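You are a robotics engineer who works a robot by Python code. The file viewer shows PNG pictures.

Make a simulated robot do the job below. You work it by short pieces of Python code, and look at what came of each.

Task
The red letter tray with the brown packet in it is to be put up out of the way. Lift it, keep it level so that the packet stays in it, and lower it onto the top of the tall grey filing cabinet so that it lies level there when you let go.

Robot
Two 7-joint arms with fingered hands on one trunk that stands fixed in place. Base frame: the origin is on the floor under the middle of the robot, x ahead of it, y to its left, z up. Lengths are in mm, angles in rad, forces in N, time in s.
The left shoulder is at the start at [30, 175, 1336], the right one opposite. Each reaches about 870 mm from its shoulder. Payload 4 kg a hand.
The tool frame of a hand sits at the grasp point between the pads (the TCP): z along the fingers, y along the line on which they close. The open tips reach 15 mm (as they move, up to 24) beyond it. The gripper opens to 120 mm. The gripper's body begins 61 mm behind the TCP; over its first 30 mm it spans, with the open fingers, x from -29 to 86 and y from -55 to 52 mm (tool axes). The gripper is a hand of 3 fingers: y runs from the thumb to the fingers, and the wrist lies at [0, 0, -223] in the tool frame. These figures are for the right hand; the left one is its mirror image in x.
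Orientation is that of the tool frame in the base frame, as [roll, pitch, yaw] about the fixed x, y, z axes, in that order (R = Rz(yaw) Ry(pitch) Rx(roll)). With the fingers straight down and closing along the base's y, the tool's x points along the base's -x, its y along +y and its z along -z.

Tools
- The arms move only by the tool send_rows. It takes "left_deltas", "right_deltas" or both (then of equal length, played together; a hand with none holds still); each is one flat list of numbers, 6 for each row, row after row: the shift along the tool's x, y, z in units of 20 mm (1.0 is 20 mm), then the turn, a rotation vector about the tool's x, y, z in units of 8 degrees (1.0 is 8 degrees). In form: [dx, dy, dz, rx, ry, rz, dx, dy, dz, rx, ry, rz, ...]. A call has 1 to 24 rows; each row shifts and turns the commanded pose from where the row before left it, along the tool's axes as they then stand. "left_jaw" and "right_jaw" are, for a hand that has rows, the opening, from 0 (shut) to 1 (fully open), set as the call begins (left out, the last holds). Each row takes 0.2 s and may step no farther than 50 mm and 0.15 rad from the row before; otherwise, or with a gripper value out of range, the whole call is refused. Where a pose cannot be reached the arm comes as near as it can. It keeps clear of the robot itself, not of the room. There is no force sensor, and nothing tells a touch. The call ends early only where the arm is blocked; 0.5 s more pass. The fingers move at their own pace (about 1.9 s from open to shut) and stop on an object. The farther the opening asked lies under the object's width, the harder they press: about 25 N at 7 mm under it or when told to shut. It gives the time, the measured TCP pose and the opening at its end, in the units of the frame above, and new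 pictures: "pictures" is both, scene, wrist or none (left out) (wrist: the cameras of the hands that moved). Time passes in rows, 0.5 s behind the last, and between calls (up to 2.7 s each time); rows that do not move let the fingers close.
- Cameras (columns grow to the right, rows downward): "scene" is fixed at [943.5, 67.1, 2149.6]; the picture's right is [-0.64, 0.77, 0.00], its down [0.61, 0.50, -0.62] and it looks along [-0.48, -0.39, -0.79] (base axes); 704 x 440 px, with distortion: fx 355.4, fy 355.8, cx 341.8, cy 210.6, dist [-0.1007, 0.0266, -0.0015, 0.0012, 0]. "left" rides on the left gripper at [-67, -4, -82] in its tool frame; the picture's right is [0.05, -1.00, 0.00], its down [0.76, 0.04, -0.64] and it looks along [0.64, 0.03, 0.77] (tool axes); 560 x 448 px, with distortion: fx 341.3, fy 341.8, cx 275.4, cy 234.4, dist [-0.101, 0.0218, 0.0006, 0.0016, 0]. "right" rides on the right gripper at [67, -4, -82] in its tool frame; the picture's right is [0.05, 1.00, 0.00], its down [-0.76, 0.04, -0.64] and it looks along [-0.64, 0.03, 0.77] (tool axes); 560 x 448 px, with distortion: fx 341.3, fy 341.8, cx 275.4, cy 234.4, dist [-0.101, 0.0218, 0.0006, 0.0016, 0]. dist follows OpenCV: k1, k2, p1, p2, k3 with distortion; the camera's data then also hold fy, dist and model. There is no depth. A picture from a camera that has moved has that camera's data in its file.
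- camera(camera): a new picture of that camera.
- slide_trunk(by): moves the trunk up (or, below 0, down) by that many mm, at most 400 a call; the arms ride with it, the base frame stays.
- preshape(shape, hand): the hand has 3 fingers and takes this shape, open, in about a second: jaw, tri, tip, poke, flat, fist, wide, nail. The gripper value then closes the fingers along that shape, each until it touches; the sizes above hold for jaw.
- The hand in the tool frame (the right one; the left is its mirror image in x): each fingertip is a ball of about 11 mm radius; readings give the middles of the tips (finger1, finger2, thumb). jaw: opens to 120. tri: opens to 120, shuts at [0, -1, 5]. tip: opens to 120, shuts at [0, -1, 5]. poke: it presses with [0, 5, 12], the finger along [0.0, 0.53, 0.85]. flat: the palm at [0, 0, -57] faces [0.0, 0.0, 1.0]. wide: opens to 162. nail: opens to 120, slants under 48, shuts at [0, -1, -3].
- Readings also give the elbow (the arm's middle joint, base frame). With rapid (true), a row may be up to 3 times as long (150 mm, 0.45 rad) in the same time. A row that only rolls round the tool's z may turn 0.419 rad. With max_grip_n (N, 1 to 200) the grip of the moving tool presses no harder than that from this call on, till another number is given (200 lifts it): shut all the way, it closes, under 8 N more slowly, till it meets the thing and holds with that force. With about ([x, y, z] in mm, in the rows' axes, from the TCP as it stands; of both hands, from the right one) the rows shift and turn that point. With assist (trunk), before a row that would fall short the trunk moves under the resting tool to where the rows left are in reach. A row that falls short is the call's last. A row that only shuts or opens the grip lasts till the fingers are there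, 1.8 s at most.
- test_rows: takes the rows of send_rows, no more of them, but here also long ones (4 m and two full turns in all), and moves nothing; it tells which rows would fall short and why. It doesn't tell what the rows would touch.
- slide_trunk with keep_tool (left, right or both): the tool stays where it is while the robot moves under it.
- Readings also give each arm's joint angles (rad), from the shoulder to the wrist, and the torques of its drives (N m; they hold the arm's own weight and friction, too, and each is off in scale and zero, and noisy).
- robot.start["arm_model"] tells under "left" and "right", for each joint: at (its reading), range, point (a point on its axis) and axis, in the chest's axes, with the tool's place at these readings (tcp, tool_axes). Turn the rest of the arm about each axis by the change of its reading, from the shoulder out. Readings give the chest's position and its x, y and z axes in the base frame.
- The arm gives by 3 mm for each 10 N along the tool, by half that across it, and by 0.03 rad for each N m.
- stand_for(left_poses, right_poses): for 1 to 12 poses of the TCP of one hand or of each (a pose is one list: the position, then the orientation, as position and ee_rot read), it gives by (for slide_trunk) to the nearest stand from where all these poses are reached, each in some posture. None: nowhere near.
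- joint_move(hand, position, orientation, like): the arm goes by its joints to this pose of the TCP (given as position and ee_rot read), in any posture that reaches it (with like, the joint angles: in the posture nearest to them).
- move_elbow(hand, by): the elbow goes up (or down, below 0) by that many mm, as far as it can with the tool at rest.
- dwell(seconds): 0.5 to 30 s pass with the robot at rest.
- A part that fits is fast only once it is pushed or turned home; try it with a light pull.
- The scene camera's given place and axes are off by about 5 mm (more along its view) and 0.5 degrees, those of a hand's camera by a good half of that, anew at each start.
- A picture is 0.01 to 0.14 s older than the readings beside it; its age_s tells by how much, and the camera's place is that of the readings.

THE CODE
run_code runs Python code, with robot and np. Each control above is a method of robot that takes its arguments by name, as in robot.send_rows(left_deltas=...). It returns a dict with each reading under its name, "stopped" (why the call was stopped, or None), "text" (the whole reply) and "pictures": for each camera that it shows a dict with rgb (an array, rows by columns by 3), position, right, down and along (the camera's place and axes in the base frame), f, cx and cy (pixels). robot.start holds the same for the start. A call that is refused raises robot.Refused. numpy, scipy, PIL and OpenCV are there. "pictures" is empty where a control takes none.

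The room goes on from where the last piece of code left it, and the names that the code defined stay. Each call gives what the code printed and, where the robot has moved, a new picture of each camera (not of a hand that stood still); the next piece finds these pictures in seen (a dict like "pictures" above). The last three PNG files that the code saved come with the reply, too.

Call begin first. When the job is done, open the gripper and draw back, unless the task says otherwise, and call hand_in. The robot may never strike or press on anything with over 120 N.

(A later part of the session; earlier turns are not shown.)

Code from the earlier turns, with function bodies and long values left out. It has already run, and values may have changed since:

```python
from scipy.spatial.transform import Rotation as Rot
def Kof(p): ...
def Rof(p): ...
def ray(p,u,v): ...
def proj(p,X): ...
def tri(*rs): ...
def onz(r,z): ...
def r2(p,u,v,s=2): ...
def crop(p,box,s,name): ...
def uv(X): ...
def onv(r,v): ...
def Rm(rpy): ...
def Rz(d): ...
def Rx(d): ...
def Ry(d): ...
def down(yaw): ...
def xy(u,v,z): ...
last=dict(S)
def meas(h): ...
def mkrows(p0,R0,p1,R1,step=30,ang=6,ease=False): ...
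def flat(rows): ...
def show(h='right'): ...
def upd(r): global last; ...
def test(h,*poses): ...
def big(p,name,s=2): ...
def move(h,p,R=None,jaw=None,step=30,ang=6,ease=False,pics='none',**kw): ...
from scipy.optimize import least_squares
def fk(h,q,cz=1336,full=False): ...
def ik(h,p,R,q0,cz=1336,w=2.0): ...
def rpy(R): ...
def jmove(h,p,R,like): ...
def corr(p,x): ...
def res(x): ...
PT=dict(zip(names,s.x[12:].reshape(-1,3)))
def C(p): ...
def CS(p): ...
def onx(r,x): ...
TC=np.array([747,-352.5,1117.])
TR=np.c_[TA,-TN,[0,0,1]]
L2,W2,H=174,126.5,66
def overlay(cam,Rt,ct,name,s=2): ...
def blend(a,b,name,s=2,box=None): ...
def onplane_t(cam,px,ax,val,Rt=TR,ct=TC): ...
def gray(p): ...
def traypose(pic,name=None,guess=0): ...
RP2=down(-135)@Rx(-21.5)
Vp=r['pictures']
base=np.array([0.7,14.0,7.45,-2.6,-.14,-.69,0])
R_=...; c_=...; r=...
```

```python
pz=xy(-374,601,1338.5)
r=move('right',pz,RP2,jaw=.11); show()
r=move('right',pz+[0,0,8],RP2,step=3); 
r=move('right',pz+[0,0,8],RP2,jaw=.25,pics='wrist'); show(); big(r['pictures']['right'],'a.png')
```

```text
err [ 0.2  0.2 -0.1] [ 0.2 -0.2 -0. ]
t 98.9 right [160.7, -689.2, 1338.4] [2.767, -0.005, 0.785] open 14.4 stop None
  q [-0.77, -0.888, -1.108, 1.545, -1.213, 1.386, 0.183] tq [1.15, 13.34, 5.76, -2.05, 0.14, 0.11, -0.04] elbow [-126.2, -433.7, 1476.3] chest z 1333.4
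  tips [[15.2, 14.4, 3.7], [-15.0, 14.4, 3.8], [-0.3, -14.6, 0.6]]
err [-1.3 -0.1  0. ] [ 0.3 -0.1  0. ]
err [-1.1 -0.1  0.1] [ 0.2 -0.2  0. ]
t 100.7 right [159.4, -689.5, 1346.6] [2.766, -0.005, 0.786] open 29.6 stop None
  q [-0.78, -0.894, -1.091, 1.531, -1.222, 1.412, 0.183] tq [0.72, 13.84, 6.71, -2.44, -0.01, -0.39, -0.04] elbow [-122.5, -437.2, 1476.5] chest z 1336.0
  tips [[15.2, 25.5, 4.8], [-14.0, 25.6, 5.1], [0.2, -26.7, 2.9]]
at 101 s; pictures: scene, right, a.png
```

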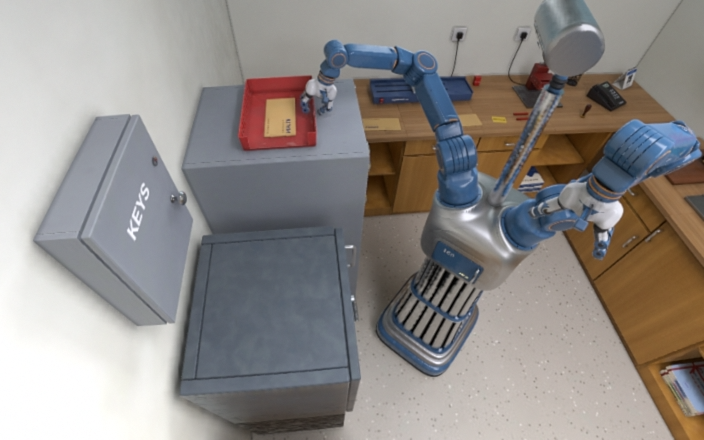

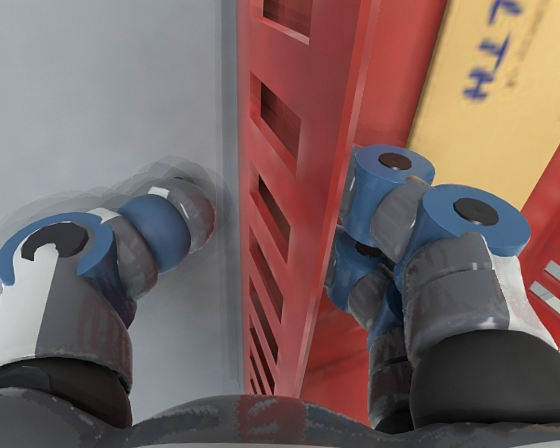

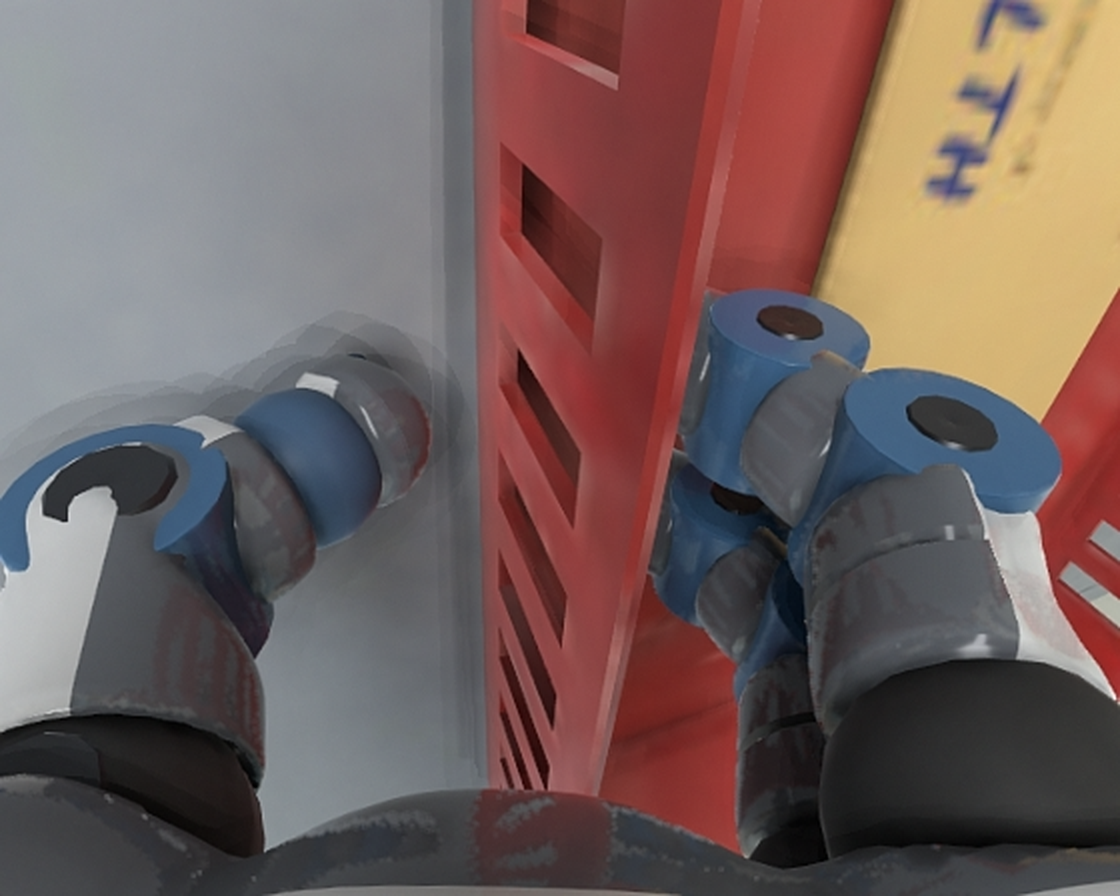

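```python
r=move('right',pz+[0,0,125],RP2,step=12,ease=True); show()
tgt=(xy(-150,560,1510),down(-135)@Rx(-21.5))
test('right',tgt)
if not r.get('bad'):
    r=move('right',*tgt,jaw=1,step=20,pics='both'); show(); VF=r['pictures']
    big(VF['right'],'a.png'); crop(VF['scene'],(170,40,400,190),5,'b.png')
```

```text
err [0.2 0.4 0.1] [ 0.2 -0.2  0. ]
t 104.0 right [160.7, -689.0, 1463.6] [2.766, -0.005, 0.786] open 30.1 stop None
  q [-0.848, -0.703, -1.021, 1.187, -1.101, 1.625, 0.052] tq [-0.01, 13.97, 5.33, -2.68, 0.09, -0.37, -0.06] elbow [-80.6, -425.4, 1526.6] chest z 1336.4
  tips [[15.2, 25.5, 4.8], [-14.0, 25.6, 5.1], [0.2, -26.7, 2.9]]
every row is in reach
right fingertips at the last pose, as now bent (base frame): [[317.0, -509.0, 1514.0], [296.0, -530.0, 1514.0], [272.0, -485.0, 1497.0]]
err [-1.9  1.8  1.7] [ 0.1 -0.1  0. ]
t 106.9 right [288.0, -500.2, 1511.7] [2.766, -0.003, 0.786] open 119.0 stop None
  q [-0.801, -0.482, -0.728, 1.548, -0.934, 1.618, 0.613] tq [-1.02, 6.82, 4.53, -4.4, -0.22, -0.39, -0.07] elbow [-42.7, -386.7, 1584.9] chest z 1336.1
  tips [[15.4, 71.1, 3.1], [-14.7, 70.0, 5.3], [0.3, -71.5, 2.9]]
at 107 s; pictures: scene, right, a.png, b.png
```

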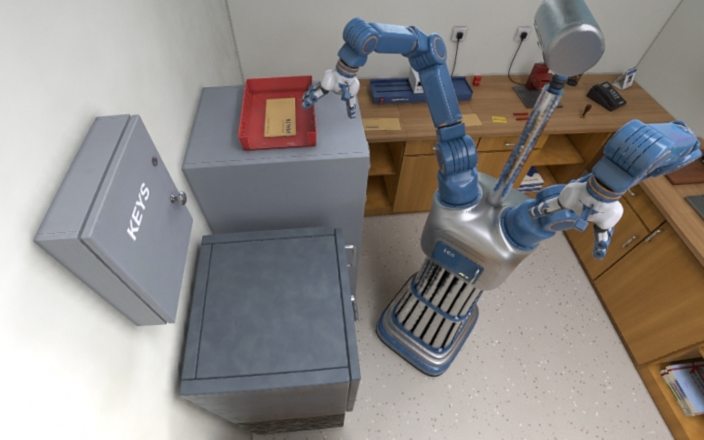

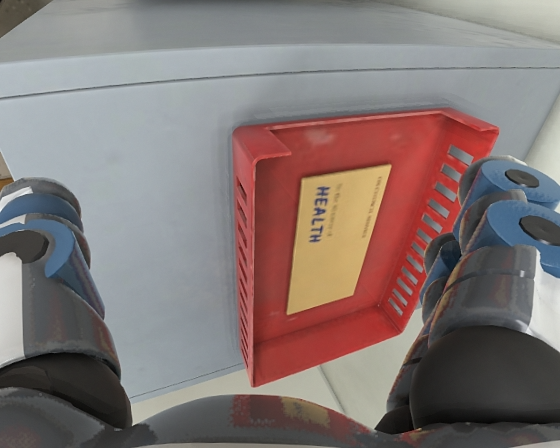

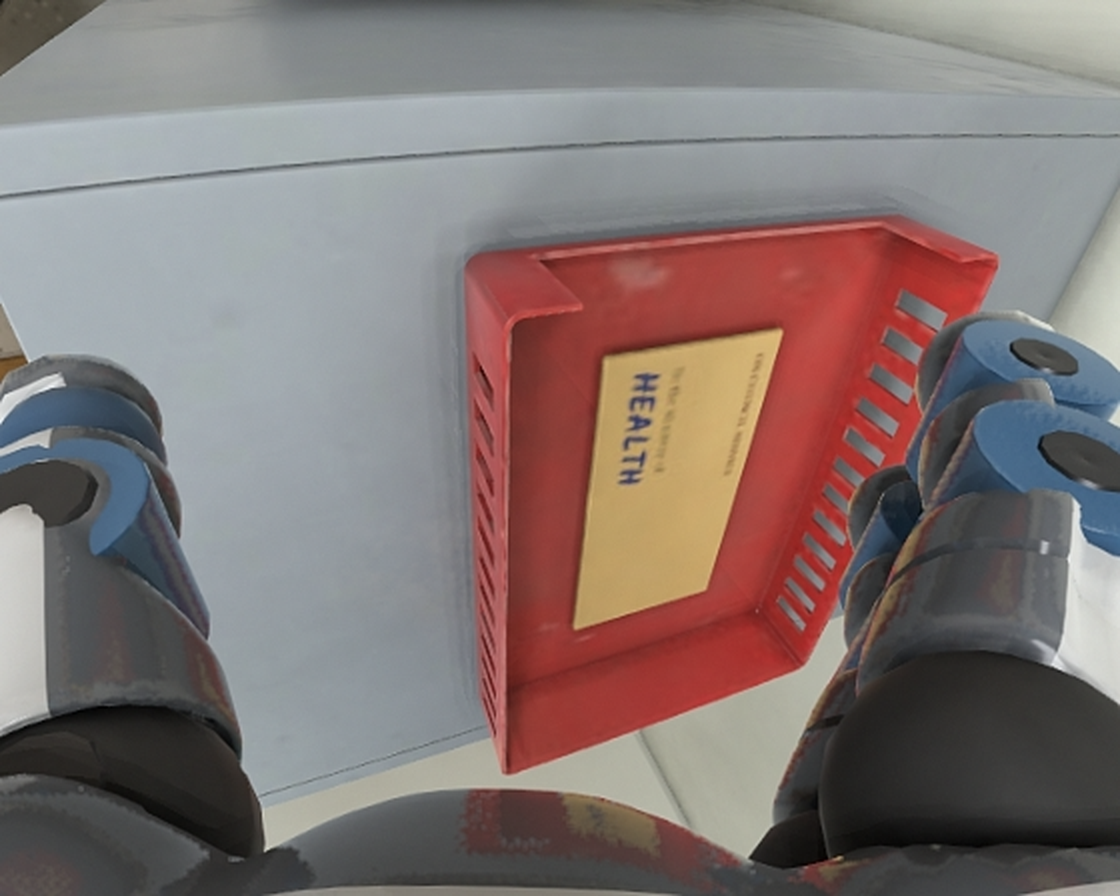

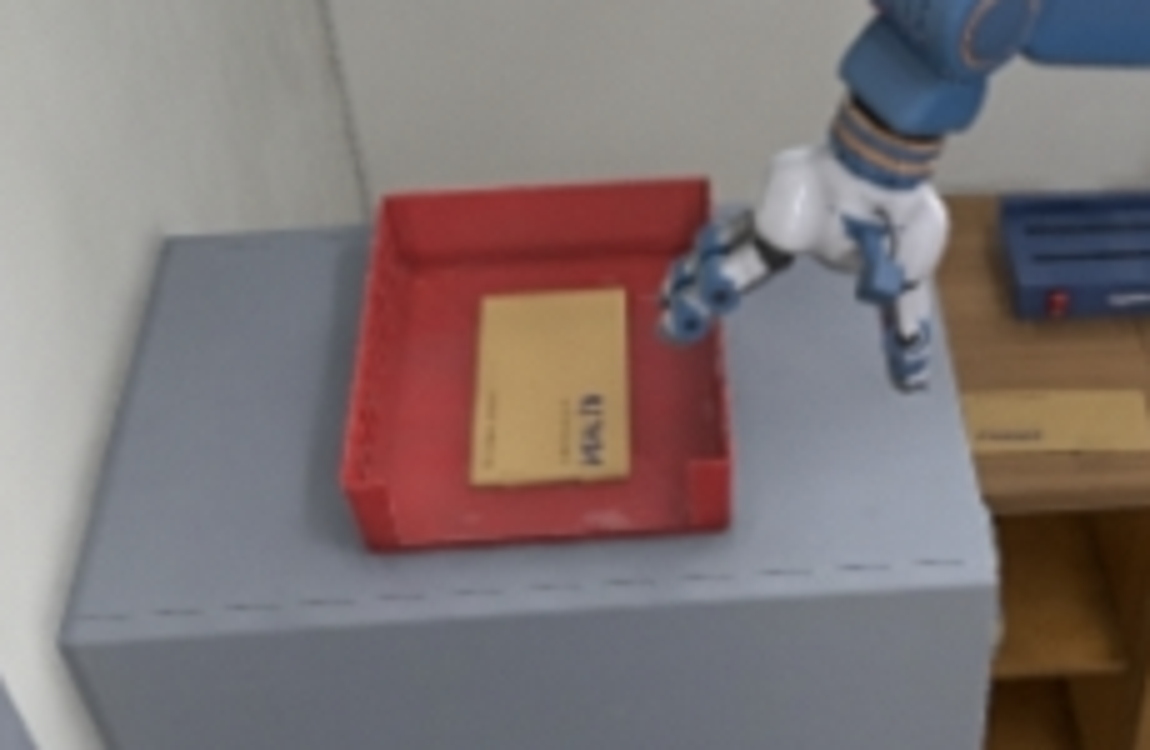

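```python
cf=C(VF['right'])
X=np.array([TR.T@(PT[n]-TC) for n in ('pk1','pk2','pk3','pk4','rbn','rbw','rfn','rfw')])
U=(np.array([(706,590),(573,629),(603,356),(783,328),(507,773),(803,664),(509,320),(997,259)])+.5)/2-.5
def f(x):
    R=Rot.from_rotvec(x[:3]).as_matrix()@R_; return (proj(cf,(R@X.T).T+c_+x[3:])-U).ravel()
s=least_squares(f,np.zeros(6),x_scale=[.01]*3+[1]*3); Rf=Rot.from_rotvec(s.x[:3]).as_matrix()@R_; cfin=c_+s.x[3:]
print('tilt deg',np.degrees(np.arccos(Rf[2,2])).round(1),'res',np.abs(s.fun).max().round(1))
for q in [[-L2,W2,3],[L2,W2,3],[-L2,-W2,3],[L2,-W2,3]]: print(uv(Rf@q+cfin))
tgt=(xy(60,480,1500),down(-120)@Rx(-15)); test('right',tgt)
r=move('right',*tgt,step=25,pics='both'); show()
```

```text
tilt deg 0.5 res 3.6
[-543.  599. 1316.]
[-195.  598. 1318.]
[-542.  852. 1315.]
[-194.  851. 1317.]
every row is in reach
right fingertips at the last pose, as now bent (base frame): [[448.0, -318.0, 1514.0], [433.0, -343.0, 1513.0], [321.0, -262.0, 1478.0]]
err [-0.9  1.5  0. ] [0.2 0.2 0.2]
t 109.2 right [380.9, -295.5, 1500.0] [2.884, -0.001, 1.05] open 118.9 stop None
  q [-0.965, -0.15, -0.703, 1.627, -0.614, 1.525, 0.74] tq [-2.39, 1.64, 3.5, -5.4, -0.29, -0.32, 0.0] elbow [35.9, -317.4, 1638.3] chest z 1336.0
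  tips [[15.4, 71.1, 3.1], [-14.7, 70.0, 5.3], [0.3, -71.5, 2.9]]
at 109 s; pictures: scene, right
```

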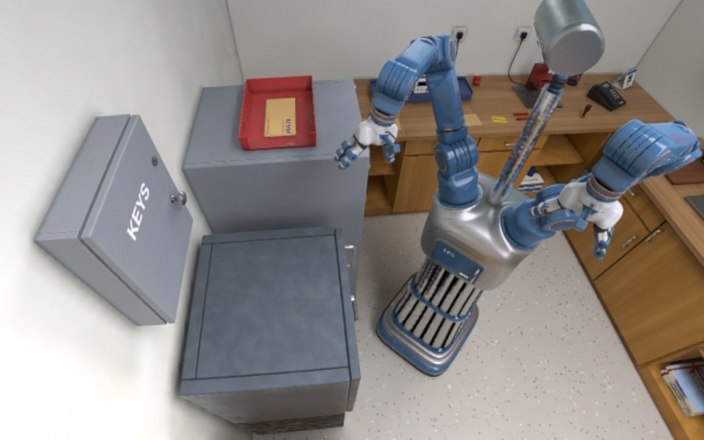

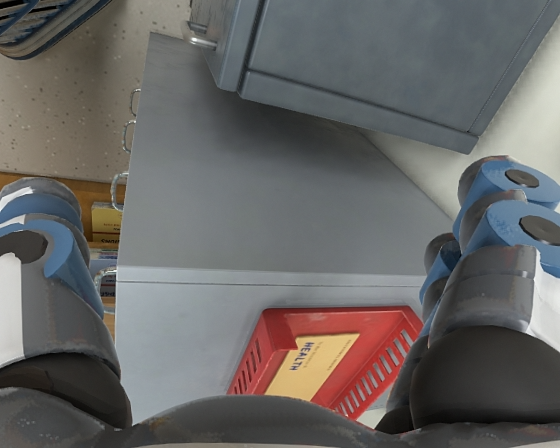

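Request:
hand_in()

```text
Handed in.
```

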